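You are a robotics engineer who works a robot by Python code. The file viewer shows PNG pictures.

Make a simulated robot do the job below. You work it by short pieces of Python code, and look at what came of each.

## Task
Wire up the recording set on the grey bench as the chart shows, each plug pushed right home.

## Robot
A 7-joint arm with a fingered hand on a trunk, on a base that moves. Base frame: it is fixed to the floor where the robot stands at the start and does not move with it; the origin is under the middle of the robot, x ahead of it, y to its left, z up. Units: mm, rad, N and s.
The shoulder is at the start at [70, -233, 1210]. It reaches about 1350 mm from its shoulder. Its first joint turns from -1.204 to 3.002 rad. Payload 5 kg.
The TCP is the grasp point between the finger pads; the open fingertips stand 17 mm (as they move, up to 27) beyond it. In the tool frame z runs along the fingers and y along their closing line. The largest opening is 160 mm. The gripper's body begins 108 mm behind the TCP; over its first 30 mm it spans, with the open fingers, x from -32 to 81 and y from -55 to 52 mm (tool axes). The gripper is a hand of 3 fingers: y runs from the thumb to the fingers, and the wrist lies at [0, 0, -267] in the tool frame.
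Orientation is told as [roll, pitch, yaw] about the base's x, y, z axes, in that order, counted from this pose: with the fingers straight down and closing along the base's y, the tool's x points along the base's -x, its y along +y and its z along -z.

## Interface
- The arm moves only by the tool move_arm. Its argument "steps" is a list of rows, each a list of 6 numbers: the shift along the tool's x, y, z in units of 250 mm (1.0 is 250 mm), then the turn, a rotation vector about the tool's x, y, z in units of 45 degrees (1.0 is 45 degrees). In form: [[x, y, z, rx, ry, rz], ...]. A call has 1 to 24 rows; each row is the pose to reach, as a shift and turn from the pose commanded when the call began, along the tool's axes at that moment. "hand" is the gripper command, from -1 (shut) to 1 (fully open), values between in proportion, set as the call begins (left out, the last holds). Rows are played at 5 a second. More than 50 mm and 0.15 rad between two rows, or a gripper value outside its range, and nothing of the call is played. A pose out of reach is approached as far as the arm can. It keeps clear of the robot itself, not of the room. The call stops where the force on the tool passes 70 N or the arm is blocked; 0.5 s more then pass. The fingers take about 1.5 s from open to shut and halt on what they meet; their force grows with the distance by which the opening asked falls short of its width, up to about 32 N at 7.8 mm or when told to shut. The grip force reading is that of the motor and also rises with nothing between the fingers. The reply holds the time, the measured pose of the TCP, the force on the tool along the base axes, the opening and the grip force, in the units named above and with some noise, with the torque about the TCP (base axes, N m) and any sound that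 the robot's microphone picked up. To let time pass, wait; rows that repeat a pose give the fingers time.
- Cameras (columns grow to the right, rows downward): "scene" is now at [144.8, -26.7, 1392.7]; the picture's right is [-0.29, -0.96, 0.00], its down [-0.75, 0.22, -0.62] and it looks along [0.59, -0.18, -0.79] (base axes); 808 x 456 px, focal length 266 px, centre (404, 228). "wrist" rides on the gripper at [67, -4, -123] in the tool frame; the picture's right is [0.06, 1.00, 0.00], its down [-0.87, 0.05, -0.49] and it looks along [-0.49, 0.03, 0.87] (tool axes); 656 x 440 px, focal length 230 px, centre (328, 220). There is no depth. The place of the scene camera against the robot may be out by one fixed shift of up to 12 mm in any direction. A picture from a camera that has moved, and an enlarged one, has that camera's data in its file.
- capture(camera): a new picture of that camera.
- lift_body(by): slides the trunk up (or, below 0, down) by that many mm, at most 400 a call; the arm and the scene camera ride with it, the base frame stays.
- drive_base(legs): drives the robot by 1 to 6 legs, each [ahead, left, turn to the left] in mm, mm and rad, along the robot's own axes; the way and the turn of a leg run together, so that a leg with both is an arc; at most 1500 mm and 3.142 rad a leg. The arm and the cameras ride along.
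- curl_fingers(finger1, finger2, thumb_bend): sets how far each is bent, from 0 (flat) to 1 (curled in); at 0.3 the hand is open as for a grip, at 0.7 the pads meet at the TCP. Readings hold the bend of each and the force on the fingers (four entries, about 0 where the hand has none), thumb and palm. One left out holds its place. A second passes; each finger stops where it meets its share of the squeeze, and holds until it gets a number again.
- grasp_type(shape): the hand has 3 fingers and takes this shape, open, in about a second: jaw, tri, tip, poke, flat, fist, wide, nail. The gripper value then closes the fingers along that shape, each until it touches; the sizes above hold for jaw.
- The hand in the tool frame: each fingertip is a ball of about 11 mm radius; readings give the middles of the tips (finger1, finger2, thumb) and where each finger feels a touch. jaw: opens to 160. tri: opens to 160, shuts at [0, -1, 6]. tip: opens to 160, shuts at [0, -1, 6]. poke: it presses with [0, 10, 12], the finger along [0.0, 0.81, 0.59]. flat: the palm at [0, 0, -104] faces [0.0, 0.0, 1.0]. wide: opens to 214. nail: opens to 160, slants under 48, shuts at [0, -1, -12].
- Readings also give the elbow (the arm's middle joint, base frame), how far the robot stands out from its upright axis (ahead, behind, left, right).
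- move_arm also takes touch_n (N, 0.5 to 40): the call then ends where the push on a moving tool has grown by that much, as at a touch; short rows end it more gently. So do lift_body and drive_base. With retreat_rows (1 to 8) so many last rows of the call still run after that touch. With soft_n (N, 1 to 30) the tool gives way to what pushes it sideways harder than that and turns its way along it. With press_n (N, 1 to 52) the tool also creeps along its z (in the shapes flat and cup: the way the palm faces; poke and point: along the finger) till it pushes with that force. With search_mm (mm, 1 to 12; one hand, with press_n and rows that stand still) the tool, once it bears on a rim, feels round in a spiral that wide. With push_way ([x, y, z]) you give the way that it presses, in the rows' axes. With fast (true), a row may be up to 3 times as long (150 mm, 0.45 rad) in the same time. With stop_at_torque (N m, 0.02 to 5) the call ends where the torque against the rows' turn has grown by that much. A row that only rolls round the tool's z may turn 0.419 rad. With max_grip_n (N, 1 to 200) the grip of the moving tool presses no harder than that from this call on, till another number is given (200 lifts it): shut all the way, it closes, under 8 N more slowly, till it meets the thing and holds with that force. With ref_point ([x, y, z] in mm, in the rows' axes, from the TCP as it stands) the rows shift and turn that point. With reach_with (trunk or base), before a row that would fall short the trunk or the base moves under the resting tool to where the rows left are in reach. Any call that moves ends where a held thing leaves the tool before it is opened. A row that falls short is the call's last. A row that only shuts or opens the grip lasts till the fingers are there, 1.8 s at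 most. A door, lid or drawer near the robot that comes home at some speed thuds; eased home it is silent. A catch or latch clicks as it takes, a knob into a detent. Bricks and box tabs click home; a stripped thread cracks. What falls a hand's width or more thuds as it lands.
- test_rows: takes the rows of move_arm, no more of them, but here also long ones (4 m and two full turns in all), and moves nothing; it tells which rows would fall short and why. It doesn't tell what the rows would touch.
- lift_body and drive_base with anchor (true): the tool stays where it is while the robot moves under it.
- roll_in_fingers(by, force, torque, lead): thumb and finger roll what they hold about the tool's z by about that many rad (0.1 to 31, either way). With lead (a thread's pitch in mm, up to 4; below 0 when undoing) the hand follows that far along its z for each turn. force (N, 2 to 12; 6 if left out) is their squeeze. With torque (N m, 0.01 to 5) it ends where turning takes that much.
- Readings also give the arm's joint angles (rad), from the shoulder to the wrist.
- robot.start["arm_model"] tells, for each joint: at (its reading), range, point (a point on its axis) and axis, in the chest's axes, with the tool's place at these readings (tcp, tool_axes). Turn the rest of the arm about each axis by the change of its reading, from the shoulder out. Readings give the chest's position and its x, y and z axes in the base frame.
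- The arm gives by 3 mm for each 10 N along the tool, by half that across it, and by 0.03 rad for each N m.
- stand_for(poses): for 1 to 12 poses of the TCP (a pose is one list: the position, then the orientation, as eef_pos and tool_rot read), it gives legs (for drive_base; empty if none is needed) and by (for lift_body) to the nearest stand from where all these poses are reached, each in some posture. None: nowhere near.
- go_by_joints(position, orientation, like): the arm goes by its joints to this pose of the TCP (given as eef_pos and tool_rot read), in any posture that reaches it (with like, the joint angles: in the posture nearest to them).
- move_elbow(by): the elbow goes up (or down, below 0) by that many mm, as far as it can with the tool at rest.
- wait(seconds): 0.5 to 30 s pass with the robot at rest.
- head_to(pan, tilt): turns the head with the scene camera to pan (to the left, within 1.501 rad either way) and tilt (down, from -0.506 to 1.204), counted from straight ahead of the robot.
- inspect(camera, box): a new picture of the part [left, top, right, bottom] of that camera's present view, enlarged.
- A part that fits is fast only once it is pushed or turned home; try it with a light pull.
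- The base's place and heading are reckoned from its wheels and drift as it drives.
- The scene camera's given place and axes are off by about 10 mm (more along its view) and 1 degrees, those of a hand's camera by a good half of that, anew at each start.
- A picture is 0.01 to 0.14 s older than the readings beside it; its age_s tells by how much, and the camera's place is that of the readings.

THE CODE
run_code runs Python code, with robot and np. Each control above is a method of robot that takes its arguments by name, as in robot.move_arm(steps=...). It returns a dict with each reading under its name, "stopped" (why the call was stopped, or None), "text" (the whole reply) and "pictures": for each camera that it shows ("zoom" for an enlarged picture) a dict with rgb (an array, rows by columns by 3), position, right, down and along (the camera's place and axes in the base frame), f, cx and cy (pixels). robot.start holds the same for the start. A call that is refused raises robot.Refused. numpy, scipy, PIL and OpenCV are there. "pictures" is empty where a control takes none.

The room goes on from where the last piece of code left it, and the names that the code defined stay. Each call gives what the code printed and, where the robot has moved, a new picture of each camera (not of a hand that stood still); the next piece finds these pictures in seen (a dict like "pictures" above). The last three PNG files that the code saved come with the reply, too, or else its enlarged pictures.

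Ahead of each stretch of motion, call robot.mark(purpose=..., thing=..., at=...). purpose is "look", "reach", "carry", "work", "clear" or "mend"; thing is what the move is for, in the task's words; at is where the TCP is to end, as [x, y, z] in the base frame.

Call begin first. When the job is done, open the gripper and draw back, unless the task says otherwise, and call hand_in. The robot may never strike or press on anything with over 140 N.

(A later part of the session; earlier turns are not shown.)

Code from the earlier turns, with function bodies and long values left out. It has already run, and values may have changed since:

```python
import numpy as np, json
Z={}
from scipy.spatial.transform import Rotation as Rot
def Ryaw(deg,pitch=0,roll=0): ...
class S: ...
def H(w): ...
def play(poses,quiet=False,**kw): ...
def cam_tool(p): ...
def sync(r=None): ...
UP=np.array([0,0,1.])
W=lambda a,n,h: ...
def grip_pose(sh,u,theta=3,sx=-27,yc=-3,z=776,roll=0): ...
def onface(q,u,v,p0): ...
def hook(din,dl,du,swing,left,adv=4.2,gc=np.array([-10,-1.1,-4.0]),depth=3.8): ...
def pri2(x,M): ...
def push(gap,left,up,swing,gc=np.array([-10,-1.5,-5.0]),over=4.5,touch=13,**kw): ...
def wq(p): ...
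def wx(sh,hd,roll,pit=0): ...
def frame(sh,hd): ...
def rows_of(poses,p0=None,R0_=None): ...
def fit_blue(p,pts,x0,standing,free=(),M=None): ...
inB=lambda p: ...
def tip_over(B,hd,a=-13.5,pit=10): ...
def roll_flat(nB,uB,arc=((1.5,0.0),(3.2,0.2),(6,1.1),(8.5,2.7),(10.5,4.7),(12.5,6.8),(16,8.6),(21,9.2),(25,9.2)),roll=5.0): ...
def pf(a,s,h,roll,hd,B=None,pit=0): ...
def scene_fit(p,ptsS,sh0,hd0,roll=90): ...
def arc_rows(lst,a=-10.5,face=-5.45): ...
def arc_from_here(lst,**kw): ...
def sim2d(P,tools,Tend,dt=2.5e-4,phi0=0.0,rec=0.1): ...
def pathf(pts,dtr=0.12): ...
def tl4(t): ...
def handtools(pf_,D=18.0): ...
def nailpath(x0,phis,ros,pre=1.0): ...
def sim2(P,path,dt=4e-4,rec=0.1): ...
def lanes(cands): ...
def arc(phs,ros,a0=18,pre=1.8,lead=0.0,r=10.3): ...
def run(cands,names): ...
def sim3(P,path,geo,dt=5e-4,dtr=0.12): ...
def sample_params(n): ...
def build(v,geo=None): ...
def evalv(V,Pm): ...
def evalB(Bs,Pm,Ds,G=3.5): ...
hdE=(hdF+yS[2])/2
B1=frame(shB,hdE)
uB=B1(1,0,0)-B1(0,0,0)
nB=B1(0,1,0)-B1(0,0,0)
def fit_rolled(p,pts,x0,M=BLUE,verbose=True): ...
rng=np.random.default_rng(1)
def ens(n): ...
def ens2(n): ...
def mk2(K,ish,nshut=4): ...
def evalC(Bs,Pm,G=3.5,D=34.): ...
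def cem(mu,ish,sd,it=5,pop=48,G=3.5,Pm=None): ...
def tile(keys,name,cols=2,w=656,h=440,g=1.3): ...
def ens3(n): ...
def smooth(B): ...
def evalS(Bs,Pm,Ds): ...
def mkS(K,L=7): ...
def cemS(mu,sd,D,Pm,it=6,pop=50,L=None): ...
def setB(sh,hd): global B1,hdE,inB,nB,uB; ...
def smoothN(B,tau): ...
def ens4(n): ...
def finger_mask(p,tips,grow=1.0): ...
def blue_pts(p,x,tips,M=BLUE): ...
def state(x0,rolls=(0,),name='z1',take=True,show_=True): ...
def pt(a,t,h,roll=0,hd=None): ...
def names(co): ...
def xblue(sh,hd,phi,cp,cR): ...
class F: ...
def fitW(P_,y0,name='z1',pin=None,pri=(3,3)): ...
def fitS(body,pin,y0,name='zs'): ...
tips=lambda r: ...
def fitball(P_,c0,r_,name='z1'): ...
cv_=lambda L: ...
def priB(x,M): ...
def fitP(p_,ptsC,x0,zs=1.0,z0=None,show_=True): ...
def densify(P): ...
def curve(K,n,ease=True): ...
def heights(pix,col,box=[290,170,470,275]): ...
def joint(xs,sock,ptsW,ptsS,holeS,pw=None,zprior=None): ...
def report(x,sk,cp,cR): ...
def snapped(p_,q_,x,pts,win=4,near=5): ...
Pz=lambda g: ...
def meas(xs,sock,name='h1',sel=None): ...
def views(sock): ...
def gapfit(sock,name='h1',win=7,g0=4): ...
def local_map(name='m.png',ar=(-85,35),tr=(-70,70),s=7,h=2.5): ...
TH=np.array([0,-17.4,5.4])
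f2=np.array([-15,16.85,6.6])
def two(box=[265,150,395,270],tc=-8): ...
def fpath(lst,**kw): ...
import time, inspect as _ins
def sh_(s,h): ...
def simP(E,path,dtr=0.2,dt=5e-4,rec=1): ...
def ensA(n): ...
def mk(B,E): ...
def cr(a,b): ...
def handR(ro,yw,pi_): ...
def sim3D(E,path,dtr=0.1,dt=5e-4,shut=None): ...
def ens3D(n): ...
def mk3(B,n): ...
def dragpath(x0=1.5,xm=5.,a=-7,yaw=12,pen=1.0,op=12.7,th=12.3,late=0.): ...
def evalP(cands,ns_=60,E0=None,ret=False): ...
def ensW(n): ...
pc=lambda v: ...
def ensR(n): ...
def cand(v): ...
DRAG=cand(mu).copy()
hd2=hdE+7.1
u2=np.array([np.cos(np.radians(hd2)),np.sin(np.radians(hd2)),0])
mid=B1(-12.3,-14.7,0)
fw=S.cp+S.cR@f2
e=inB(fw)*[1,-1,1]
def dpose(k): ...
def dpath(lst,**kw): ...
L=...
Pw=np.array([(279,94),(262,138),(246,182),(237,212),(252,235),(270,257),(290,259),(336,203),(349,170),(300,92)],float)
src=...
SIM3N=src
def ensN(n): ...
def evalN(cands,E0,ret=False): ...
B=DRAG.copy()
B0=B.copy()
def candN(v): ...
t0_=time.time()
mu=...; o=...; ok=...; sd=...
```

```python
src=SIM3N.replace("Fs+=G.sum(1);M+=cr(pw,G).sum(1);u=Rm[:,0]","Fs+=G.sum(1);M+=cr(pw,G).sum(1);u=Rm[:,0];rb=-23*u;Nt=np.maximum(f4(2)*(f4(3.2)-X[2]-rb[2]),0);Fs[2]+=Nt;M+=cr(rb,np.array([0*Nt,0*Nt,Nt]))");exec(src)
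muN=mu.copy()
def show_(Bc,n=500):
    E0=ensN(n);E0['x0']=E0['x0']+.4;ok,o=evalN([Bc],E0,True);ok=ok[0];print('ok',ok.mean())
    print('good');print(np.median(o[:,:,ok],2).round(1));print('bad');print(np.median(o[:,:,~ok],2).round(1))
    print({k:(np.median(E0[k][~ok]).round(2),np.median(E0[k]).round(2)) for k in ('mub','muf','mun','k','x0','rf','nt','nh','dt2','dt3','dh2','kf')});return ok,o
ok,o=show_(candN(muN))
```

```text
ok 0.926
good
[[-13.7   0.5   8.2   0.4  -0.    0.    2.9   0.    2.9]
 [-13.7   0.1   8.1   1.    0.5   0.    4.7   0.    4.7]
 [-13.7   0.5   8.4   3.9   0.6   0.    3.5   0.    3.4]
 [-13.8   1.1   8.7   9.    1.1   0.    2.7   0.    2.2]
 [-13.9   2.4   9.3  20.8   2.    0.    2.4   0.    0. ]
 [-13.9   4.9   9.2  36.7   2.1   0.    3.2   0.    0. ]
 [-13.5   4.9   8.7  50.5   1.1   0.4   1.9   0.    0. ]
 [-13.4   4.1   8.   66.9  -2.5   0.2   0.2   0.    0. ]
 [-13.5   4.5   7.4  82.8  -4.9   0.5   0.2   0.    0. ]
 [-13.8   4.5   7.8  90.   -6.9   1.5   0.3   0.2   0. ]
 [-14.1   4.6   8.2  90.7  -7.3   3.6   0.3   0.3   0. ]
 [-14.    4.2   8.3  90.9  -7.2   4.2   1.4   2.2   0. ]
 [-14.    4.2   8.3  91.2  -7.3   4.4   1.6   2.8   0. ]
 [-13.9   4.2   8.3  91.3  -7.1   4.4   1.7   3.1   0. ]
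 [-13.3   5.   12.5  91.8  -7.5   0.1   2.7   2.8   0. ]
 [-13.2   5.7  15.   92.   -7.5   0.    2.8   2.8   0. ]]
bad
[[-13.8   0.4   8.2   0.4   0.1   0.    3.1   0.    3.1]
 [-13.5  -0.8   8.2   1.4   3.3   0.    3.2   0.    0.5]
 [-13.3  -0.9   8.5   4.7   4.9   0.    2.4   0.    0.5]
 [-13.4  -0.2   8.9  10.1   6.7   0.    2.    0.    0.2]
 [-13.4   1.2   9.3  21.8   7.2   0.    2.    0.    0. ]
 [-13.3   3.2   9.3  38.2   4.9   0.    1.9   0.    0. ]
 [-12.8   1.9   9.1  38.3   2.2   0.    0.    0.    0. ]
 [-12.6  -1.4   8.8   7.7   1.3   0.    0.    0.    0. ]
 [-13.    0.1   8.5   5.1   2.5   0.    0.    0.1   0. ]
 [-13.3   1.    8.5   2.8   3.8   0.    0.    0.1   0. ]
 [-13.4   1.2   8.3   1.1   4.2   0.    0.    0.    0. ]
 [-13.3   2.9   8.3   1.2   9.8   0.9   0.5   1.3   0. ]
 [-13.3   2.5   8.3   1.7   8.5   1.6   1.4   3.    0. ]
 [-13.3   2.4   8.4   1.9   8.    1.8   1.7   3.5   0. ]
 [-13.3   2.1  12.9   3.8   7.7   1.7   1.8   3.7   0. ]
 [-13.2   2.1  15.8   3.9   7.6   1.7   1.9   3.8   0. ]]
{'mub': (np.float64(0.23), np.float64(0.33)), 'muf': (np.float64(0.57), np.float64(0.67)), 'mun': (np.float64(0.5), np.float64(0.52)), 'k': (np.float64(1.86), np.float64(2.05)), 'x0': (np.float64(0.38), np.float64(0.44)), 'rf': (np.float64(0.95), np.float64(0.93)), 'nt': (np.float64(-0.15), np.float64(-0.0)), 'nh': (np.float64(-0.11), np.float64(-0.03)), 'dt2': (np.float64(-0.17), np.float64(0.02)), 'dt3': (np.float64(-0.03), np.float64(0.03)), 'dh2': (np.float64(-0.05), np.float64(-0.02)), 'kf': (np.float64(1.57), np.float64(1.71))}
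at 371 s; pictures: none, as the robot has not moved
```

```python
def ensN2(n):
    E=ensN(n);U=lambda a,b:rng.uniform(a,b,n);E['x0']=U(-.3,1.1);E['dt2']=U(-.2,.9);E['nt']=E['nt']-E['dt2']*.7;E['dt3']=U(-1.2,.6);E['dt1']=U(-.4,1);E['mub']=U(.17,.45);return E
def candM(v):
    B=B0.copy();k=np.arange(len(B));B[:,1]+=np.interp(k,[1,3,5,7,9],[0,*v[0:4]]);B[:,2]+=np.interp(k,[1,2,4,6,8,9],[0,*v[4:8],0])
    B[:,5]=np.interp(k,[1,4,7,10],[0,v[8],v[8],v[9]]);B[:,4]=np.interp(k,[2,6,10],[14,v[10],v[11]]);B[2:,6]=v[12];B[9:,2]=12.4
    for i in range(2,len(B)):
        ros=np.arange(-6,24.1,.25);Rh=handR(np.radians(ros),np.radians(B[i,4])+0*ros,np.radians(B[i,5])+0*ros)
        hn=B[i,2]+Rh[2,0]*-15+Rh[2,1]*(-(B[i,6]+21.55)-2.3)+Rh[2,2]*(1.2-13.1);B[i,3]=min(22,ros[np.argmin(abs(hn-v[13]))])
    return np.insert(B,1,B[1],0)
mu=np.array([-.5,0,0,0,.1,0,0,0,7,2,13,8,9.3,.5]);sd=np.array([.7,1,1,1,.3,.5,.6,.8,2.5,1.5,3,3,1.,.3]);t0_=time.time()
for it in range(7):
    Vs=mu+sd*rng.normal(size=(30,len(mu)));Vs[0]=mu;Vs[:,13]=np.maximum(Vs[:,13],.2);Vs[:,9]=np.clip(Vs[:,9],0,5);Vs[:,12]=np.minimum(Vs[:,12],9.6)
    ok,o=evalN([candM(v) for v in Vs],ensN2(70),True);Fm=o[3:11,5:8].max((0,1)).reshape(30,-1).mean(1);F1=o[3:11,5].max(0).reshape(30,-1).mean(1);sc_=ok.mean(1)-.01*Fm-.05*F1
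    el=np.argsort(-sc_)[:8];print(it,'mean cand',ok[0].mean().round(2),'best',ok[el[0]].mean().round(2),'F',Fm[el].mean().round(1),F1[el].mean().round(2),round(time.time()-t0_));mu=Vs[el].mean(0);sd=.65*sd+.35*Vs[el].std(0)
print(mu.round(2),sd.round(2));print(candM(mu).round(1));muM=mu.copy()
```

```text
0 mean cand 0.64 best 0.69 F 3.8 1.95 21
1 mean cand 0.73 best 0.8 F 4.2 2.24 44
2 mean cand 0.61 best 0.89 F 4.5 3.3 66
3 mean cand 0.77 best 0.83 F 4.8 3.59 86
4 mean cand 0.89 best 0.89 F 4.6 3.72 105
5 mean cand 0.84 best 0.86 F 5.2 3.78 126
6 mean cand 0.84 best 0.86 F 4.9 3.72 149
[-0.99 -0.13 -0.75 -0.62 -0.33 -0.78 -0.92 -0.59  1.9   3.52 14.78  8.82
  9.3   0.31] [0.6  0.78 0.56 0.55 0.13 0.27 0.41 0.45 1.18 0.93 1.29 1.88 0.31 0.09]
[[-7.5  4.1 29.5 22.  14.   0.  12.7]
 [-7.5  4.1 25.9 22.  14.   0.  12.7]
 [-7.5  4.1 25.9 22.  14.   0.  12.7]
 [-7.5  5.8 26.3 22.  14.   0.6  9.3]
 [-7.5  7.7 25.9 22.  14.2  1.3  9.3]
 [-7.5 11.5 24.8 22.  14.4  1.9  9.3]
 [-7.5 15.9 22.3 18.  14.6  1.9  9.3]
 [-7.5 18.  19.8 13.5 14.8  1.9  9.3]
 [-7.5 20.6 16.9  8.5 13.3  1.9  9.3]
 [-7.5 22.8 13.6  3.2 11.8  2.4  9.3]
 [-7.5 23.3 12.4  1.5 10.3  3.   9.3]
 [-7.5 23.2 12.4  1.8  8.8  3.5  9.3]]
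at 371 s; pictures: none, as the robot has not moved
```

```python
def ensM(n):
    E=ensN2(n);U=lambda a,b:rng.uniform(a,b,n);h1=np.arange(n)%2==0;mu_=U(.28,.46)
    E['mub']=np.where(h1,mu_,U(.2,.38));E['muf']=np.where(h1,mu_,U(.45,1.));E['mun']=np.where(h1,mu_,U(.25,.8));return E
KH=np.array([26.9,26.9,26.7,26.0,24.5,22.4,19.8,16.9,13.9,12.4,12.4]);KT=np.array([0,2.5,5.5,9,12.3,15,17.5,19.5,21,21.5,21.5])
def rollfor(row,gap):
    ros=np.arange(-8,26.1,.25);Rh=handR(np.radians(ros),np.radians(row[4])+0*ros,np.radians(row[5])+0*ros)
    hn=row[2]+Rh[2,0]*-15+Rh[2,1]*(-(row[6]+21.55)-2.3)+Rh[2,2]*(1.2-13.1);return ros[np.argmin(abs(hn-gap))]
def candQ(v):
    k=np.arange(11);B=np.zeros((11,7));B[:,0]=-7.5;B[:,1]=v[0]+KT+np.interp(k,[0,3,5,7,9],[0,*v[1:5]]);B[:,2]=KH+np.interp(k,[0,2,4,6,8,9],[*v[5:10],0])
    B[:,5]=np.interp(k,[0,4,7,10],[v[10],v[11],v[11],2]);B[:,4]=np.interp(k,[1,6,10],[14,v[12],v[13]]);B[:,6]=v[14]
    for i in k: B[i,3]=min(22,rollfor(B[i],np.interp(i,[3,6,9],[v[15],v[16],.4])))
    return np.vstack([B[0]+[0,0,3,0,0,0,0],B])
def evalQ(cands,E0):
    ns_=len(E0['W']);E={k:np.tile(v,len(cands)) for k,v in E0.items()};o=sim3N(E,np.concatenate([mk3(B,ns_) for B in cands],2))
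    return ((abs(o[-1,3]-88)<20)&(o[-1,2]<8.3)).reshape(len(cands),ns_),o
def cem(f,mu,sd,its,fix,pop=40,ns_=56,w1=.04):
    t0_=time.time()
    for it in range(its):
        Vs=mu+sd*rng.normal(size=(pop,len(mu)));Vs[0]=mu;fix(Vs);ok,o=evalQ([f(v) for v in Vs],ensM(ns_));Fm=o[:,5:8].max((0,1)).reshape(pop,-1).mean(1);F1=o[:,5].max(0).reshape(pop,-1).mean(1);sc_=ok.mean(1)-.008*Fm-w1*F1
        el=np.argsort(-sc_)[:pop//4];print(it,'mean cand',ok[0,::2].mean().round(2),ok[0,1::2].mean().round(2),'best',ok[el[0]].mean().round(2),'F',Fm[el].mean().round(1),F1[el].mean().round(2),round(time.time()-t0_));w=np.linspace(2,1,len(el));mu=w@Vs[el]/w.sum();sd=.75*sd+.25*Vs[el].std(0)
    return mu,sd
def fixQ(V): V[:,15:17]=np.maximum(V[:,15:17],.3);V[:,10:12]=np.clip(V[:,10:12],0,14)
mu=np.array([2.3,0,0,0,0,0,0,0,0,0,3,7,13,9,9.5,.6,.6]);sd=np.array([1,1,1.2,1.2,1.2,.3,.4,.6,.7,.7,2,2.5,3,3,1.8,.6,.6])
muQ,sdQ=cem(candQ,mu,sd,10,fixQ);print(muQ.round(2),sdQ.round(2));print(candQ(muQ).round(1))
```

```text
0 mean cand 0.64 1.0 best 0.89 F 5.2 3.33 14
1 mean cand 0.93 0.89 best 0.91 F 5.6 3.71 26
2 mean cand 1.0 0.93 best 1.0 F 5.7 3.19 40
3 mean cand 1.0 1.0 best 1.0 F 5.6 2.07 52
4 mean cand 1.0 0.96 best 0.96 F 5.9 2.02 69
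5 mean cand 1.0 0.93 best 1.0 F 6.3 1.66 86
6 mean cand 0.96 0.96 best 0.98 F 6.3 1.79 101
7 mean cand 0.96 1.0 best 0.98 F 6.3 1.61 118
8 mean cand 1.0 1.0 best 0.98 F 6.0 0.78 134
9 mean cand 1.0 1.0 best 1.0 F 5.8 0.83 150
[ 2.5  -1.16 -0.6  -2.15  1.43 -0.31 -0.46 -0.64  0.06  0.19  4.16  8.43
  0.87  2.65  8.05  0.54  0.71] [0.39 0.56 0.83 0.92 0.81 0.24 0.27 0.31 0.37 0.42 1.61 1.49 1.55 2.01
 0.83 0.29 0.37]
[[-7.5  2.5 29.6 22.  14.   4.2  8. ]
 [-7.5  2.5 26.6 22.  14.   4.2  8. ]
 [-7.5  4.6 26.5 22.  14.   5.2  8. ]
 [-7.5  7.2 26.2 22.  11.4  6.3  8. ]
 [-7.5 10.3 25.4 22.   8.7  7.4  8. ]
 [-7.5 13.9 23.9 22.   6.1  8.4  8. ]
 [-7.5 16.9 22.1 22.   3.5  8.4  8. ]
 [-7.5 18.6 19.9 18.2  0.9  8.4  8. ]
 [-7.5 19.8 17.  12.8  1.3  8.4  8. ]
 [-7.5 23.1 14.1  6.   1.8  6.3  8. ]
 [-7.5 25.4 12.4  2.2  2.2  4.1  8. ]
 [-7.5 25.4 12.4  1.   2.6  2.   8. ]]
at 371 s; pictures: none, as the robot has not moved
```

```python
BQ=candQ(muQ);BQ[:,1]=[2.5,2.5,4.6,7.2,10.3,13.8,16.6,18.6,20.3,22.8,24.6,24.6]
E0=ensM(1000);ok,o=evalN([BQ],E0,True);ok=ok[0];print('ok',ok[::2].mean(),ok[1::2].mean())
for nm,m in (('H1',ok&(np.arange(1000)%2==0)),('H2',ok&(np.arange(1000)%2==1)),('bad',~ok)):
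    print(nm);print(np.median(o[:,:,m],2).round(1))
print(np.percentile(o[:11,3],[3,25,75,97],axis=1).round(0));print(np.percentile(o[:11,4],[3,25,75,97],axis=1).round(0))
print({k:(np.median(E0[k][~ok]).round(2),np.median(E0[k]).round(2)) for k in ('mub','muf','mun','k','x0','rf','nt','nh','dt2','dt3','dh2','kf')})
```

```text
ok 0.0 0.716
H1
numpy/_core/fromnumeric.py:3860: RuntimeWarning: Mean of empty slice.
  return _methods._mean(a, axis=axis, dtype=dtype,
numpy/_core/_methods.py:136: RuntimeWarning: invalid value encountered in divide
  ret = um.true_divide(
[[nan nan nan nan nan nan nan nan nan]
 [nan nan nan nan nan nan nan nan nan]
 [nan nan nan nan nan nan nan nan nan]
 [nan nan nan nan nan nan nan nan nan]
 [nan nan nan nan nan nan nan nan nan]
 [nan nan nan nan nan nan nan nan nan]
 [nan nan nan nan nan nan nan nan nan]
 [nan nan nan nan nan nan nan nan nan]
 [nan nan nan nan nan nan nan nan nan]
 [nan nan nan nan nan nan nan nan nan]
 [nan nan nan nan nan nan nan nan nan]
 [nan nan nan nan nan nan nan nan nan]
 [nan nan nan nan nan nan nan nan nan]
 [nan nan nan nan nan nan nan nan nan]
 [nan nan nan nan nan nan nan nan nan]
 [nan nan nan nan nan nan nan nan nan]]
H2
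[[-13.7   0.5   8.3   0.1  -0.    0.    1.1   0.    1.1]
 [-13.8   1.1   8.3   3.9   0.    0.    3.6   0.    3.6]
 [-14.    2.3   8.8  12.2   0.    0.    3.7   0.    3.7]
 [-14.1   3.7   9.2  22.4  -0.    0.    3.6   0.    0.7]
 [-14.1   5.6   9.1  33.6  -0.1   0.    5.2   0.    0. ]
 [-14.2   7.1   8.8  45.5  -0.6   0.    6.1   0.    0. ]
 [-15.    5.6   7.3  72.7  -9.    0.    1.3   1.    0. ]
 [-15.3   6.6   6.1  83.5 -10.1   0.    1.6   1.3   0. ]
 [-15.4   7.4   5.3  90.9 -10.9   0.    2.4   2.    0. ]
 [-15.2   8.6   5.3  91.1 -13.    0.    2.4   2.9   0. ]
 [-15.1   9.    5.3  91.5 -12.6   1.4   2.2   3.1   0. ]
 [-15.1   9.    5.4  91.8 -12.    2.6   2.4   3.4   0. ]
 [-15.1   9.1   5.4  91.9 -11.8   2.7   2.4   3.5   0. ]
 [-15.1   9.1   5.4  91.9 -11.8   2.7   2.4   3.6   0. ]
 [-14.4   9.6   9.9  94.1 -12.6   0.1   2.8   2.9   0. ]
 [-14.2  10.3  12.7  95.3 -12.5   0.1   2.8   2.9   0. ]]
bad
[[-13.7   0.4   8.3   0.1   0.    0.    1.1   0.    1.1]
 [-13.8   1.    8.3   3.9   0.    0.    3.6   0.    3.6]
 [-13.9   2.3   8.8  12.    0.    0.    3.6   0.    3.6]
 [-13.9   3.7   9.2  21.3   0.    0.    3.4   0.    1.1]
 [-13.8   4.9   9.2  29.2  -0.1   0.    4.1   0.    0. ]
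 [-13.7   6.2   9.2  37.6  -0.3   0.    4.7   0.    0. ]
 [-13.9   5.9   9.   46.6  -3.5   0.    2.4   0.3   0. ]
 [-13.9   6.4   8.5  56.4  -6.6   0.    2.7   1.7   0. ]
 [-13.7   7.7   7.6  67.7  -8.2   0.    2.8   2.7   0. ]
 [-13.6   8.9   6.7  77.   -8.6   0.    2.6   3.6   0. ]
 [-13.6   9.3   6.3  80.3  -8.6   0.4   2.4   3.8   0. ]
 [-13.6   9.5   6.3  81.3  -7.9   1.7   2.2   4.1   0. ]
 [-13.6   9.6   6.3  81.6  -7.7   1.9   2.1   4.2   0. ]
 [-13.6   9.6   6.3  81.7  -7.6   2.    2.    4.3   0. ]
 [-13.3   9.5   8.6  67.6  -8.4   0.1   0.4   0.6   0. ]
 [-13.3   7.6   9.4  43.9 -10.1   0.2   0.3   0.4   0. ]]
[[-0.  3. 10. 18. 25. 33. 40. 49. 60. 70. 74.]
 [ 0.  3. 11. 20. 28. 37. 46. 55. 66. 76. 79.]
 [ 0.  5. 13. 23. 33. 44. 71. 82. 91. 91. 91.]
 [ 0.  5. 14. 26. 37. 65. 76. 87. 91. 92. 93.]]
[[ -1.  -1.  -1.  -1.  -2.  -7. -12. -13. -14. -15. -15.]
 [ -1.  -1.  -1.  -1.  -1.  -1.  -8. -10. -11. -12. -12.]
 [  1.   1.   1.   1.   1.   0.  -2.  -6.  -7.  -8.  -8.]
 [  1.   1.   1.   1.   1.   1.   1.  -4.  -5.  -6.  -6.]]
{'mub': (np.float64(0.36), np.float64(0.33)), 'muf': (np.float64(0.4), np.float64(0.46)), 'mun': (np.float64(0.38), np.float64(0.4)), 'k': (np.float64(2.1), np.float64(2.06)), 'x0': (np.float64(0.44), np.float64(0.45)), 'rf': (np.float64(0.94), np.float64(0.93)), 'nt': (np.float64(-0.29), np.float64(-0.27)), 'nh': (np.float64(-0.07), np.float64(-0.06)), 'dt2': (np.float64(0.38), np.float64(0.37)), 'dt3': (np.float64(-0.29), np.float64(-0.31)), 'dh2': (np.float64(-0.0), np.float64(-0.01)), 'kf': (np.float64(1.7), np.float64(1.69))}
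at 371 s; pictures: none, as the robot has not moved
```

```python
src2=src.replace("tn=-2.3*Rh[2,1]-13.1*Rh[2,2]","tn=-2.3*Rh[2,1]-g('tnl')*Rh[2,2]");exec(src2)
_ensM=ensM
def ensM(n):
    E=_ensM(n);E['tnl']=rng.uniform(11.8,13.2,n);h1=np.arange(n)%2==0;mu_=rng.uniform(.33,.48,n)
    for k in ('mub','muf','mun'): E[k]=np.where(h1,mu_,E[k])
    return E
Bb=[(-5.9,10.85,25.3+.7,14)]*2+[(a,t_,h_+.7,ro) for a,t_,h_,ro in [(-5.7,11.5,25.1,14),(-5.5,12.7,24.7,14),(-5.3,14.3,24.1,14),(-5.2,15.8,23.3,14),(-5.2,17.3,22.4,14),(-5.2,19,21.1,14),(-5.2,20.5,19.8,12.8),(-5.2,21.7,18.8,11.3),(-5.0,22.9,17.4,9),(-4.8,23.8,15.9,6.5),(-4.6,24.4,14.3,3.8),(-4.5,24.6,12.9,1.3),(-4.5,24.6,11.3,0.7)]]
Bb=np.array([(*k,0,0,12.7) for k in Bb]);Bb[0,2]+=.2
n=600;E0=ensM(n);E0['ph0']=np.full(n,62.);E0['x0']=np.full(n,4.2)
ok,o=evalN([Bb],E0,True);ok=ok[0];h1=np.arange(n)%2==0;print(ok[h1].mean(),ok[~h1].mean());print(np.median(o[:,:,h1],2).round(1))
print('by mu',[(round(a,2),ok[h1&(E0['muf']>a)&(E0['muf']<a+.04)].mean().round(2)) for a in np.arange(.33,.48,.04)],'by nail',[(round(a,1),ok[h1&(E0['tnl']>a)&(E0['tnl']<a+.35)].mean().round(2)) for a in np.arange(11.8,13.1,.35)])
```

```text
0.0033333333333333335 0.023333333333333334
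[[-13.9   4.2   8.2  63.2  -0.6   0.    0.8   0.    0. ]
 [-13.8   4.3   8.1  64.8  -0.7   0.    0.5   0.    0. ]
 [-13.8   4.7   7.9  67.5  -1.    0.    0.2   0.    0. ]
 [-13.8   4.8   7.8  69.1  -1.2   0.    0.1   0.    0. ]
 [-13.8   4.7   7.9  68.1  -1.7   0.    0.1   0.    0. ]
 [-13.8  -0.4   8.4  21.3  -3.2   0.    0.    0.    0. ]
 [-13.7  -0.6   8.8  14.5  -6.    0.    0.    0.1   0. ]
 [-13.6   0.7   8.9  11.4  -7.1   0.    0.    0.1   0. ]
 [-13.6   1.9   8.8   9.3  -7.4   0.    0.    0.1   0. ]
 [-13.5   3.    8.8   7.5  -6.9   0.    0.    0.1   0. ]
 [-13.3   3.9   8.8   7.2  -6.    0.    0.    0.1   0. ]
 [-13.2   4.7   8.8   7.3  -4.9   0.    0.    0.1   0. ]
 [-13.2   5.1   8.8   7.1  -3.9   0.    0.    0.1   0. ]
 [-13.1   5.3   8.6   4.8  -3.8   0.    0.    0.1   0. ]
 [-13.1   7.2   8.7   5.5  -5.3   0.4   0.4   0.8   0. ]
 [-13.1   6.9   8.7   6.   -5.3   1.4   1.5   2.7   0. ]
 [-13.1   6.8   8.7   6.4  -5.3   1.8   1.8   3.4   0. ]
 [-13.    6.7  13.2   8.5  -5.7   1.8   1.9   3.6   0. ]
 [-13.    6.7  16.1   8.3  -5.7   1.9   1.9   3.7   0. ]]
by mu [(np.float64(0.33), np.float64(0.0)), (np.float64(0.37), np.float64(0.0)), (np.float64(0.41), np.float64(0.0)), (np.float64(0.45), np.float64(0.01))] by nail [(np.float64(11.8), np.float64(0.0)), (np.float64(12.2), np.float64(0.0)), (np.float64(12.5), np.float64(0.01)), (np.float64(12.8), np.float64(0.0))]
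at 371 s; pictures: none, as the robot has not moved
```

```python
F.pos=np.array([-7.7,4.0,25.85])
L=[(-7.8,3.9,28.9,22,14,1.5),(-8.2,2.4,29.0,22,14,3),(-8.3,2.4,27.2,22,14,4),(-8.3,2.5,26.7,22,14,4.2),(-8.3,4.6,26.6,22,14,5.2),(-8.3,7.2,26.3,22,11.4,6.3),(-8.3,10.0,25.6,22,8.9,7.3),(-8.3,12.0,24.9,22,7.4,7.8)]
robot.mark(purpose='work',thing=S.thing,at=[float(v) for v in dpose(L[-1])[0]])
r=dpath(L)
two(box=[290,160,420,280],tc=5)
```

```text
None [0.0, 1.9, 0.1, 0.0, 0.1, 0.0] [None, [-15.3, 10.1, 14.2], None] tips [[14.6, 17.0, 6.1], [-14.8, 14.5, 6.0], [0.1, -18.5, 5.5]] w 12.1 F [0.5, 0.0, 1.4] meas-cmd [ 3.9 -1.7  2.5]
ref by camera [-9.4 12.  25.4] cmd [-8.3 12.  24.9 22.   7.4]
at 373 s; pictures: scene, wrist, z1.png, zs.png
```

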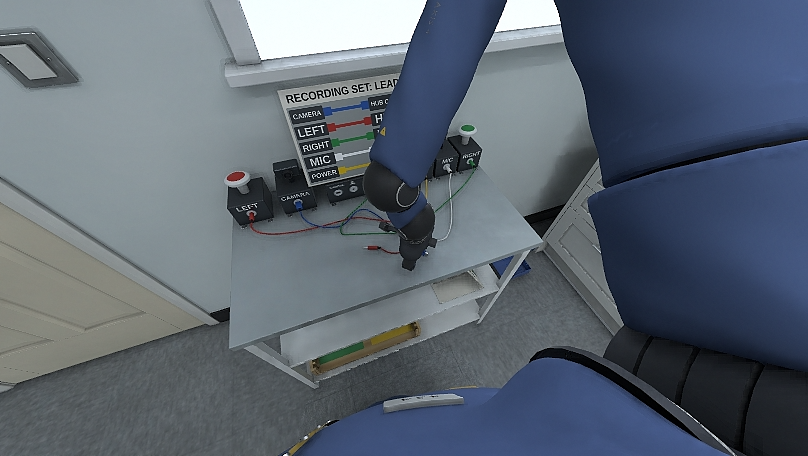

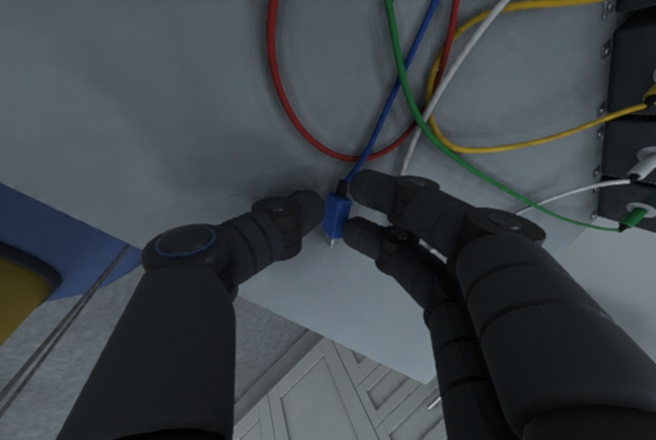

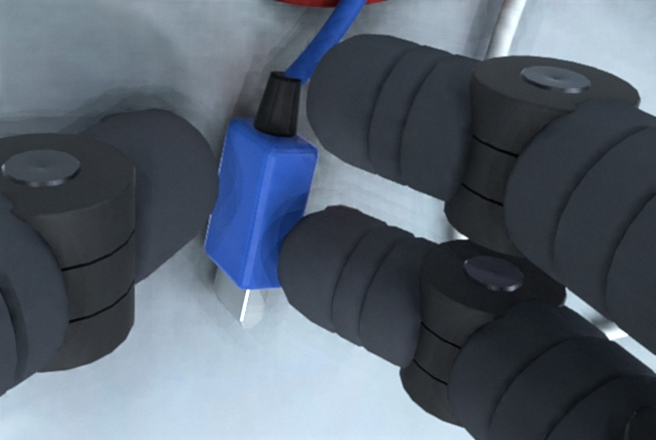

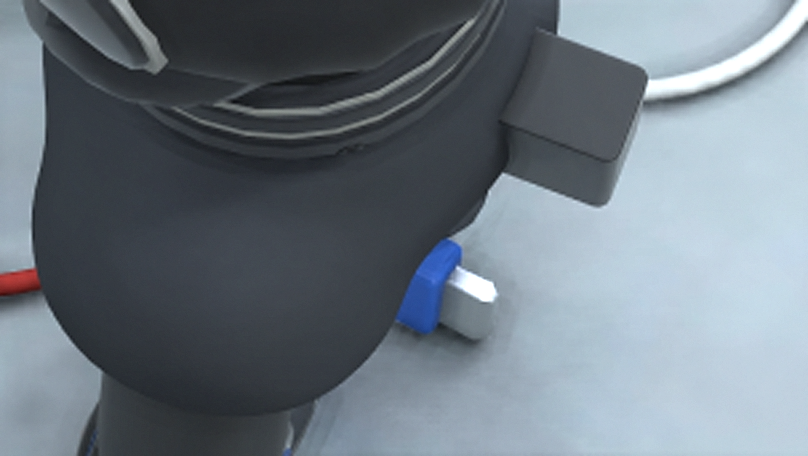

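```python
Pw=np.array([(231,121),(224,150),(219,190),(211,222),(205,250),(222,269),(243,288),(262,288),(278,284),(303,215),(311,180),(317,151),(306,140),(250,119)],float)
for ph0 in (0,20,40):
    yw,xw=fitW(Pw,[-13.9,1+ph0/8,0,ph0],pin=np.array([(214,285),(228,306),(243,326),(258,322),(265,305)],float))
yw,xw=fitW(Pw,[-13.9,1,0,5],pin=np.array([(214,285),(228,306),(243,326),(258,322),(265,305)],float))
ys=fitS([(398,321),(412,328),(427,334),(436,327),(462,252),(457,244),(446,239)],[(460,265),(490,281),(498,293),(492,328),(480,340),(462,334),(441,323)],[-13.9,0,0,5])
print(fitball([(279,262),(284,240),(303,217),(338,207),(284,292),(300,310)],np.array([-15,14.5,6.3]),10.3),fitball([(219,180),(214,152),(196,127),(165,111),(212,212),(195,238)],TH,11.2))
r=robot.wait(seconds=1.0);print(r['wrist_force'],r['finger forces'],r.get('touch'),r['fingertips'],r['bend']);sync();print((inB(S.cp+S.cR@f2)*[1,-1,1]).round(1))
```

```text
wrist: mid a,t [-14.4   0.5] dhd 0.6 PHI 1.2 dh 0.3 pivot t 5.8 cost 11.1
wrist: mid a,t [-14.4   0.5] dhd 0.6 PHI 1.2 dh 0.3 pivot t 5.8 cost 11.1
wrist: mid a,t [-14.4   0.5] dhd 0.6 PHI 1.2 dh 0.3 pivot t 5.8 cost 11.1
wrist: mid a,t [-14.4   0.5] dhd 0.6 PHI 1.2 dh 0.3 pivot t 5.8 cost 11.1
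scene: mid a,t [-13.   1.] dhd -0.1 PHI 3.4 pivot t 5.9 cost 5.7
(array([-15. ,  14.9,   6.1]), np.float64(0.04)) (array([  0. , -17.4,   5.5]), np.float64(0.2))
[-0.6, 0.1, 1.3] [0.0, 0.9, 0.0, 0.0, 0.0, 0.0] [None, [-15.0, 10.9, 13.1], None] [[14.6, 17.0, 6.1], [-15.4, 16.9, 6.8], [0.1, -18.5, 5.5]] [0.67, 0.67, 0.67]
[-8.  11.1 24.9]
at 374 s; pictures: scene, wrist, o1.png, o2.png
```

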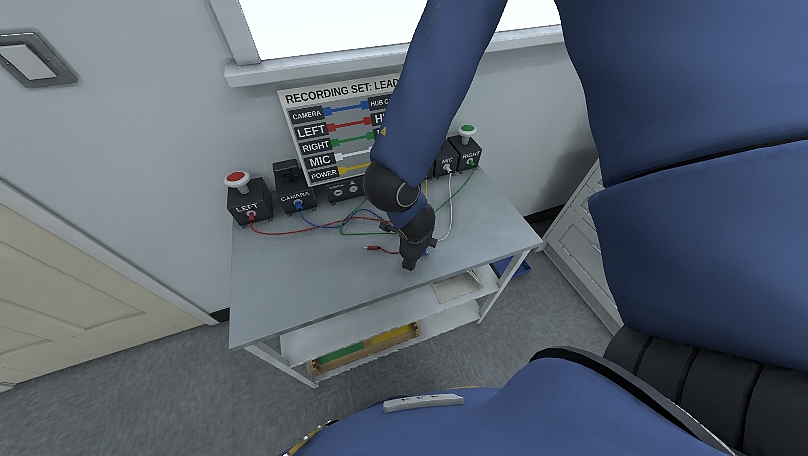

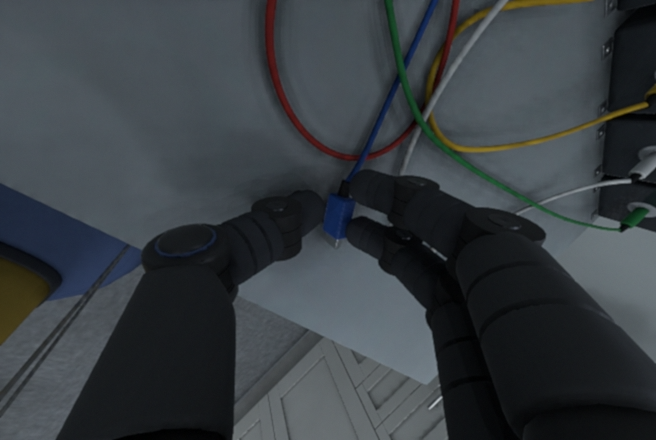

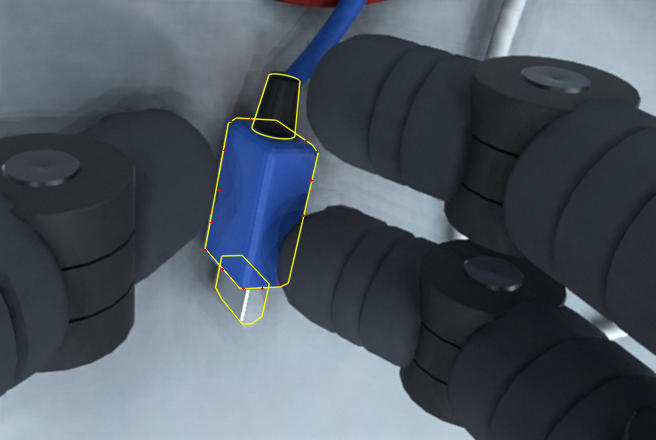

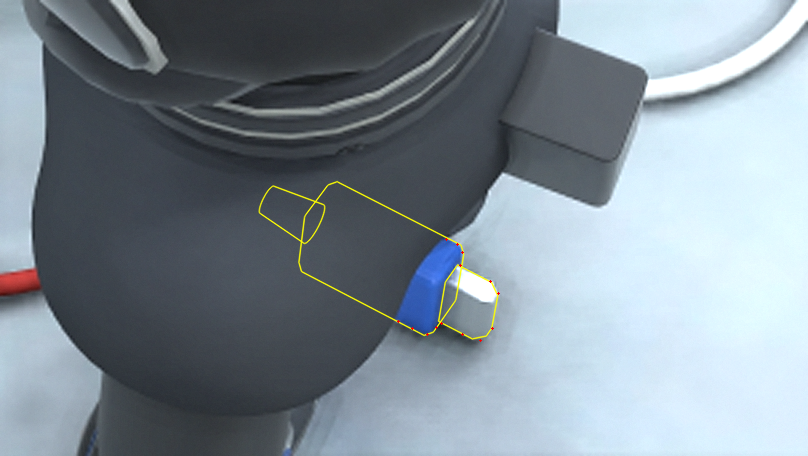

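```python
two(box=[290,160,420,280],tc=5)
def autofit(y0,name='z1'):
    ft=S.last['fingertips'];tp=[(ft[0],1,10.3),(ft[1],1,10.3),(ft[2],-1,11.2)];p=Z[name];cp,cR=cam_tool(p);hd=hdE+y0[2]
    x=xblue(B1(y0[0],-y0[1],8.8)+14*np.array([np.cos(np.radians(hd)),np.sin(np.radians(hd)),0]),hd,y0[3],cp,cR);return fitW(blue_pts(p,x,tp),y0,name=name)
yw,xw=autofit([-14.4,2,0,12])
```

```text
ref by camera [-8.  11.1 24.9] cmd [-8.3 12.  24.9 22.   7.4]
wrist: mid a,t [-12.3   1.9] dhd 0.8 PHI 13.0 dh -0.2 pivot t 5.4 cost 10.5
at 374 s; pictures: z1.png, zs.png, o1.png
```

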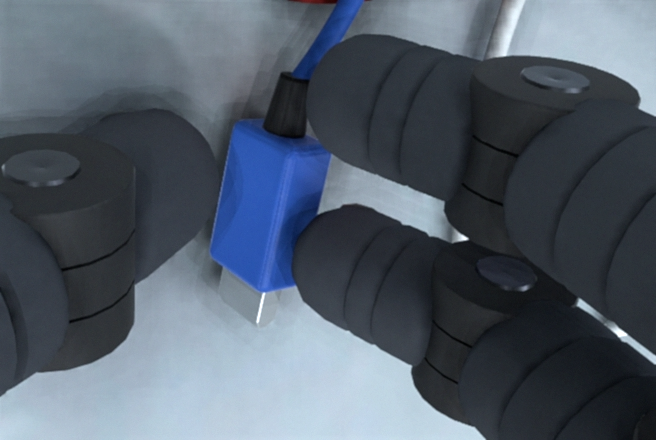

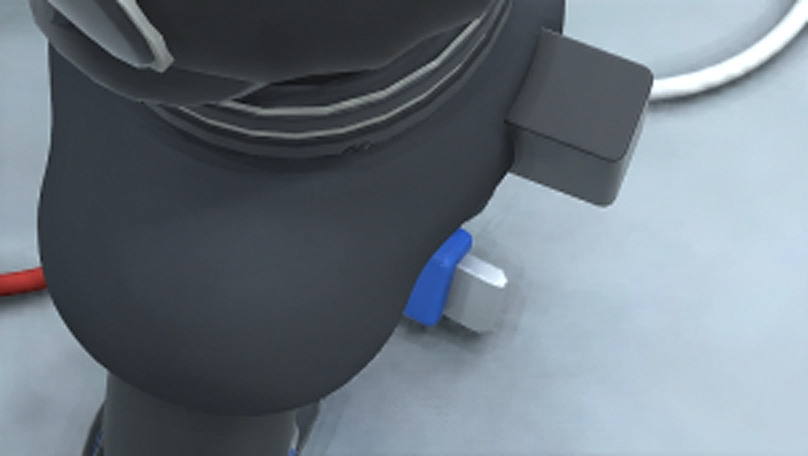

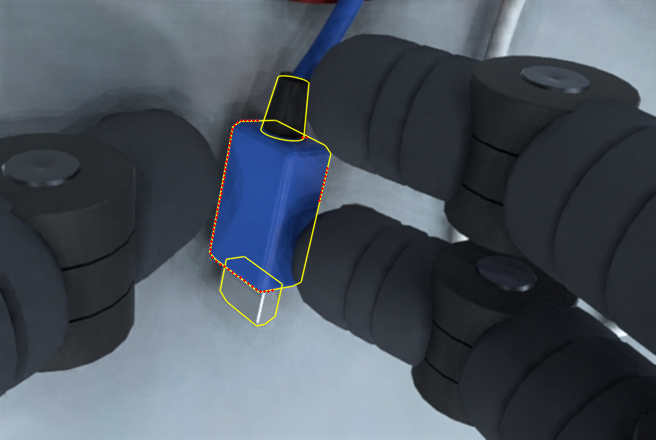

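```python
src3=src2.replace("dl+=(-Fd*CM-dl)*f4(.035)","Fy_=(Fd[1]*np.array([1,1,-1],f4)[:,None]>0);CM3=np.stack([CM[0]+0*Fd[0],np.where(Fy_,CI,CM[1]),CM[2]+0*Fd[0]]);dl+=(-Fd*CM3-dl)*np.where(CM3>1.3,f4(.012),f4(.035))").replace("kf=f4(9.)","kf=f4(9.);CI=g('ci')");exec(src3)
def ensS(n):
    E=ensM(n);U=lambda a,b:rng.uniform(a,b,n);h1=np.arange(n)%2==0;mu_=U(.35,.5)
    for k in ('mub','muf','mun'): E[k]=np.where(h1,mu_,E[k])
    E['kf']=U(1.5,3.5);E['ci']=U(1.4,3.5);E['ph0']=U(11,16);ph=np.radians(E['ph0']);rf=E['rf'];hx=5.5-rf;hy=8.35-rf
    E['x0']=1.9+U(-.5,.5);E['t0']=E['W']*U(-2,2)
    cx=E['x0']+hx*np.cos(ph)+hy*np.sin(ph);ch=rf+2*hy*np.cos(ph);E['dt2']=U(-.5,.7);dx=11.5+E['dt2']*.93-cx
    dz=ch+np.sqrt((10.3+rf-.3)**2-dx**2)-25.3-E['dt2']*.37;E['dh2']=dz;E['dh1']=dz+U(-.4,.4);E['dh3']=dz*.5+U(-.6,.6);E['nt']=U(-.7,.7);E['nh']=U(-.3,.6);return E
ST=np.array([11.5,13.6,15.7,17.7,19.5,21,22.3,23.3,24,24.3,24.3]);SH=np.array([25.3,24.6,23.7,22.5,21,19.3,17.3,15.2,13.3,12,11.6])
def candS(v):
    k=np.arange(11);B=np.zeros((11,7));B[:,0]=-8;B[:,1]=ST+np.interp(k,[0,2,4,6,8,10],[0,*v[0:5]]);B[:,2]=SH+np.interp(k,[0,1,3,5,7,9],[0,*v[5:9],0])
    B[:,5]=np.interp(k,[0,5,10],[7.8,v[9],v[10]]);B[:,4]=np.interp(k,[0,5,10],[7.4,v[11],v[12]]);B[:,6]=np.r_[12.7,[v[13]]*4,[v[14]]*3,[v[15]]*3]
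    for i in k[1:]: B[i,3]=min(22,rollfor(B[i],np.interp(i,[2,5,8,9],[v[16],v[17],v[18],.0])))
    B[0,3]=22;return B
def evalS(cands,E0):
    ns_=len(E0['W']);E={k:np.tile(v,len(cands)) for k,v in E0.items()}
    P=np.concatenate([mk3(list(B)+[B[-1]]*2+[np.array(B[-1])+[0,0,8,0,0,0,0]]*2,ns_) for B in cands],2);P[1:9,2]+=np.tile(np.cumsum(rng.normal(0,.18,(8,ns_)),0),len(cands))
    o=sim3N(E,P,shut=len(cands[0]));return (.6*((abs(o[-1,3]-90)<15)&(o[-1,2]>10.))+.4*(o[9,3]>70)).reshape(len(cands),ns_),o
def cem(f,mu,sd,its,fix,ev,ens,pop=40,ns_=50,w1=.02):
    t0_=time.time()
    for it in range(its):
        Vs=mu+sd*rng.normal(size=(pop,len(mu)));Vs[0]=mu;fix(Vs);ok,o=ev([f(v) for v in Vs],ens(ns_));Fm=o[:10,5:8].max((0,1)).reshape(pop,-1).mean(1);F1=o[:10,5].max(0).reshape(pop,-1).mean(1);sc_=ok.mean(1)-.008*Fm-w1*F1
        el=np.argsort(-sc_)[:pop//4];print(it,'mean cand',ok[0,::2].mean().round(2),ok[0,1::2].mean().round(2),'best',ok[el[0]].mean().round(2),'F',Fm[el].mean().round(1),F1[el].mean().round(2),round(time.time()-t0_));w=np.linspace(2,1,len(el));mu=w@Vs[el]/w.sum();sd=.8*sd+.2*Vs[el].std(0)
    return mu,sd
def fixS(V): V[:,16:19]=np.maximum(V[:,16:19],.2);V[:,9:11]=np.clip(V[:,9:11],-3,14);V[:,13:16]=np.clip(V[:,13:16],2,15)
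mu=np.array([0,0,0,0,0,0,0,0,0,7,1,7,8,7,9,12,1,1,.6]);sd=np.array([.8,1,1.2,1.2,1.2,.3,.5,.7,.8,2.5,2,4,4,2,2,2,2,2,1])
muS,sdS=cem(candS,mu,sd,9,fixS,evalS,ensS);print(muS.round(2),sdS.round(2));print(candS(muS).round(1))
```

```text
0 mean cand 0.6 0.81 best 0.8 F 3.5 1.44 22
1 mean cand 0.63 0.98 best 0.87 F 4.2 2.34 43
2 mean cand 0.75 0.91 best 0.92 F 4.8 2.97 63
3 mean cand 0.89 1.0 best 1.0 F 4.9 3.78 82
4 mean cand 1.0 0.96 best 0.98 F 5.2 3.3 103
5 mean cand 0.96 1.0 best 0.98 F 4.6 3.33 126
6 mean cand 0.96 1.0 best 0.98 F 4.9 3.13 144
7 mean cand 1.0 0.9 best 0.98 F 5.1 3.2 167
8 mean cand 1.0 0.92 best 1.0 F 5.3 3.08 187
[-3.600e-01  1.600e-01 -1.490e+00 -1.670e+00 -2.190e+00 -2.100e-01
 -1.000e-02 -4.700e-01 -8.800e-01  1.130e+01  2.600e-01  1.322e+01
  1.138e+01  2.900e+00  7.480e+00  1.221e+01  1.100e+00  7.400e-01
  5.800e-01] [0.68 0.64 1.03 0.79 0.87 0.18 0.36 0.46 0.67 1.99 1.24 2.45 3.2  1.23
 1.12 0.89 0.95 0.75 0.56]
[[-8.  11.5 25.3 22.   7.4  7.8 12.7]
 [-8.  13.4 24.4 22.   8.6  8.5  2.9]
 [-8.  15.3 23.6 22.   9.7  9.2  2.9]
 [-8.  17.6 22.5 22.  10.9  9.9  2.9]
 [-8.  19.7 20.8 22.  12.1 10.6  2.9]
 [-8.  20.3 18.8 16.5 13.2 11.3  7.5]
 [-8.  20.8 16.6 11.2 12.9  9.1  7.5]
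 [-8.  21.7 14.3  6.2 12.5  6.9  7.5]
 [-8.  22.3 12.9  2.5 12.1  4.7 12.2]
 [-8.  22.4 12.   1.2 11.7  2.5 12.2]
 [-8.  22.1 11.6 -0.2 11.4  0.3 12.2]]
at 374 s; pictures: none, as the robot has not moved
```

```python
BS=candS(muS);n=600;ok,o=evalS([BS],ensS(n));ok=ok[0];print(ok[::2].mean(),ok[1::2].mean());np.set_printoptions(suppress=True)
print(np.median(o[:,:,::2],2).round(1));print(np.median(o[:,:,1::2],2).round(1));print(np.percentile(o[:10,3],[3,25,75,97],axis=1).round(0))
# variants: fewer changes of the opening
vs=[]
for ops in ((2.9,7.5,12.2),(5,5,10),(5,8.5,8.5),(7,7,7),(4,4,8),(4,8,8),(7,7,11)):
    v=muS.copy();v[13:16]=ops;vs.append(candS(v))
ok,o=evalS(vs,ensS(200));print(ok[:,::2].mean(1).round(2),ok[:,1::2].mean(1).round(2))
```

```text
0.9946666666666666 0.9979999999999999
[[-13.7   2.5   9.2  17.6   0.1   0.    1.3   0.    0. ]
 [-13.7   3.6   9.4  24.3   0.1   0.    1.6   0.    0. ]
 [-13.7   4.9   9.4  32.3   0.2   0.    1.8   0.    0. ]
 [-13.7   6.3   9.1  40.1   0.1   0.    2.3   3.5   0. ]
 [-13.7   6.9   8.9  45.7  -0.4   0.    3.9   1.1   0. ]
 [-13.9   6.9   8.4  56.4  -3.2   0.    3.9   1.    0. ]
 [-14.1   7.1   7.5  66.1  -5.4   2.3   4.    1.9   0. ]
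 [-14.6   5.9   7.1  82.4  -9.5   1.7   1.5   1.    0. ]
 [-15.1   5.1   8.   89.6 -11.1   1.6   0.6   0.4   0. ]
 [-14.8   4.8   8.4  89.9  -9.    1.7   0.5   0.4   0. ]
 [-14.6   4.5   8.4  90.6  -7.4   3.    1.8   2.6   0. ]
 [-14.5   4.6   8.4  90.9  -6.9   3.2   2.    3.2   0. ]
 [-14.1   5.2  12.8  92.5  -6.8   0.1   2.8   2.9   0. ]
 [-13.9   5.9  15.5  93.4  -6.6   0.1   2.9   3.    0. ]]
[[-13.7   2.5   9.3  18.1   0.    0.    1.2   0.    0. ]
 [-13.7   3.4   9.5  26.    0.3   0.    1.1   0.    0. ]
 [-13.6   4.6   9.4  34.4   0.4   0.    1.    0.9   0. ]
 [-13.4   5.8   8.9  39.8   0.6   0.    1.6   4.4   0. ]
 [-13.4   6.6   8.8  45.2   0.6   0.    3.5   1.9   0. ]
 [-13.6   6.8   8.3  56.6  -1.2   0.    4.    1.6   0. ]
 [-13.8   6.9   7.4  67.2  -3.2   1.2   4.    2.6   0. ]
 [-14.2   5.7   6.8  81.8  -7.3   1.3   1.4   1.    0. ]
 [-14.6   5.    7.3  89.8  -9.2   1.4   0.4   0.3   0. ]
 [-14.7   4.8   8.3  90.1  -9.4   2.5   0.4   0.3   0. ]
 [-14.7   4.5   8.3  90.7  -9.2   3.7   1.6   2.6   0. ]
 [-14.7   4.5   8.3  91.   -9.    3.8   1.8   3.1   0. ]
 [-14.4   5.1  12.6  91.7  -9.6   0.1   2.7   2.8   0. ]
 [-14.2   5.7  15.3  92.2  -9.5   0.1   2.8   2.9   0. ]]
[[15. 21. 29. 36. 43. 51. 61. 75. 81. 83.]
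 [17. 24. 31. 39. 44. 54. 64. 79. 89. 90.]
 [19. 27. 35. 41. 47. 58. 69. 85. 90. 90.]
 [21. 31. 39. 43. 50. 62. 73. 89. 90. 91.]]
[0.99 0.97 0.91 0.83 0.9  0.93 0.97] [1.   0.9  0.95 0.78 0.71 0.93 0.99]
at 374 s; pictures: none, as the robot has not moved
```

```python
robot.mark(purpose='work',thing=S.thing,at=[float(v) for v in S.p-nB*4-UP*2])
r=robot.curl_fingers(thumb_bend=0.712);S.last=r;print(r['fingertips'],r['bend'],r['finger forces'],r.get('touch'))
def sub(a,b,n): return [tuple(np.array(a)+(np.array(b)-np.array(a))*s) for s in np.arange(1,n+1)/n]
F.pos=np.array(BS[0,:3])
if r['finger forces'][4]<.6 and r['finger forces'][1]>.3:
    L=sub(BS[0,:6],BS[1,:6],3)+sub(BS[1,:6],BS[2,:6],3)+[tuple(BS[2,:6])]*2
    r=dpath(L)
two(box=[290,160,420,280],tc=5)
yw,xw=autofit([-13,4.5,0,28])
```

```text
[[14.6, 17.0, 6.1], [-15.4, 16.9, 6.8], [-0.3, -10.0, 4.4]] [0.67, 0.66, 0.71] [0.0, 0.7, 0.1, 0.1, 0.0, 0.0] [None, [-15.1, 11.0, 14.0], None]
None [0.0, 1.2, 0.1, 0.0, 0.5, 0.0] [None, [-14.3, 10.2, 11.9], [-1.9, -3.9, 12.9]] tips [[14.6, 17.0, 6.1], [-14.3, 18.1, 6.9], [-0.3, -10.0, 4.4]] w 15.8 F [-0.1, 0.2, 0.8] meas-cmd [3.5 0.5 2.4]
ref by camera [-10.5  16.   21.9] cmd [-8.         15.34167174 23.58773025 22.          9.72979581]
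wrist: mid a,t [-13.6   3.6] dhd -2.0 PHI 34.8 dh 0.0 pivot t 3.4 cost 6.1
at 377 s; pictures: scene, wrist, z1.png, zs.png, o1.png
```

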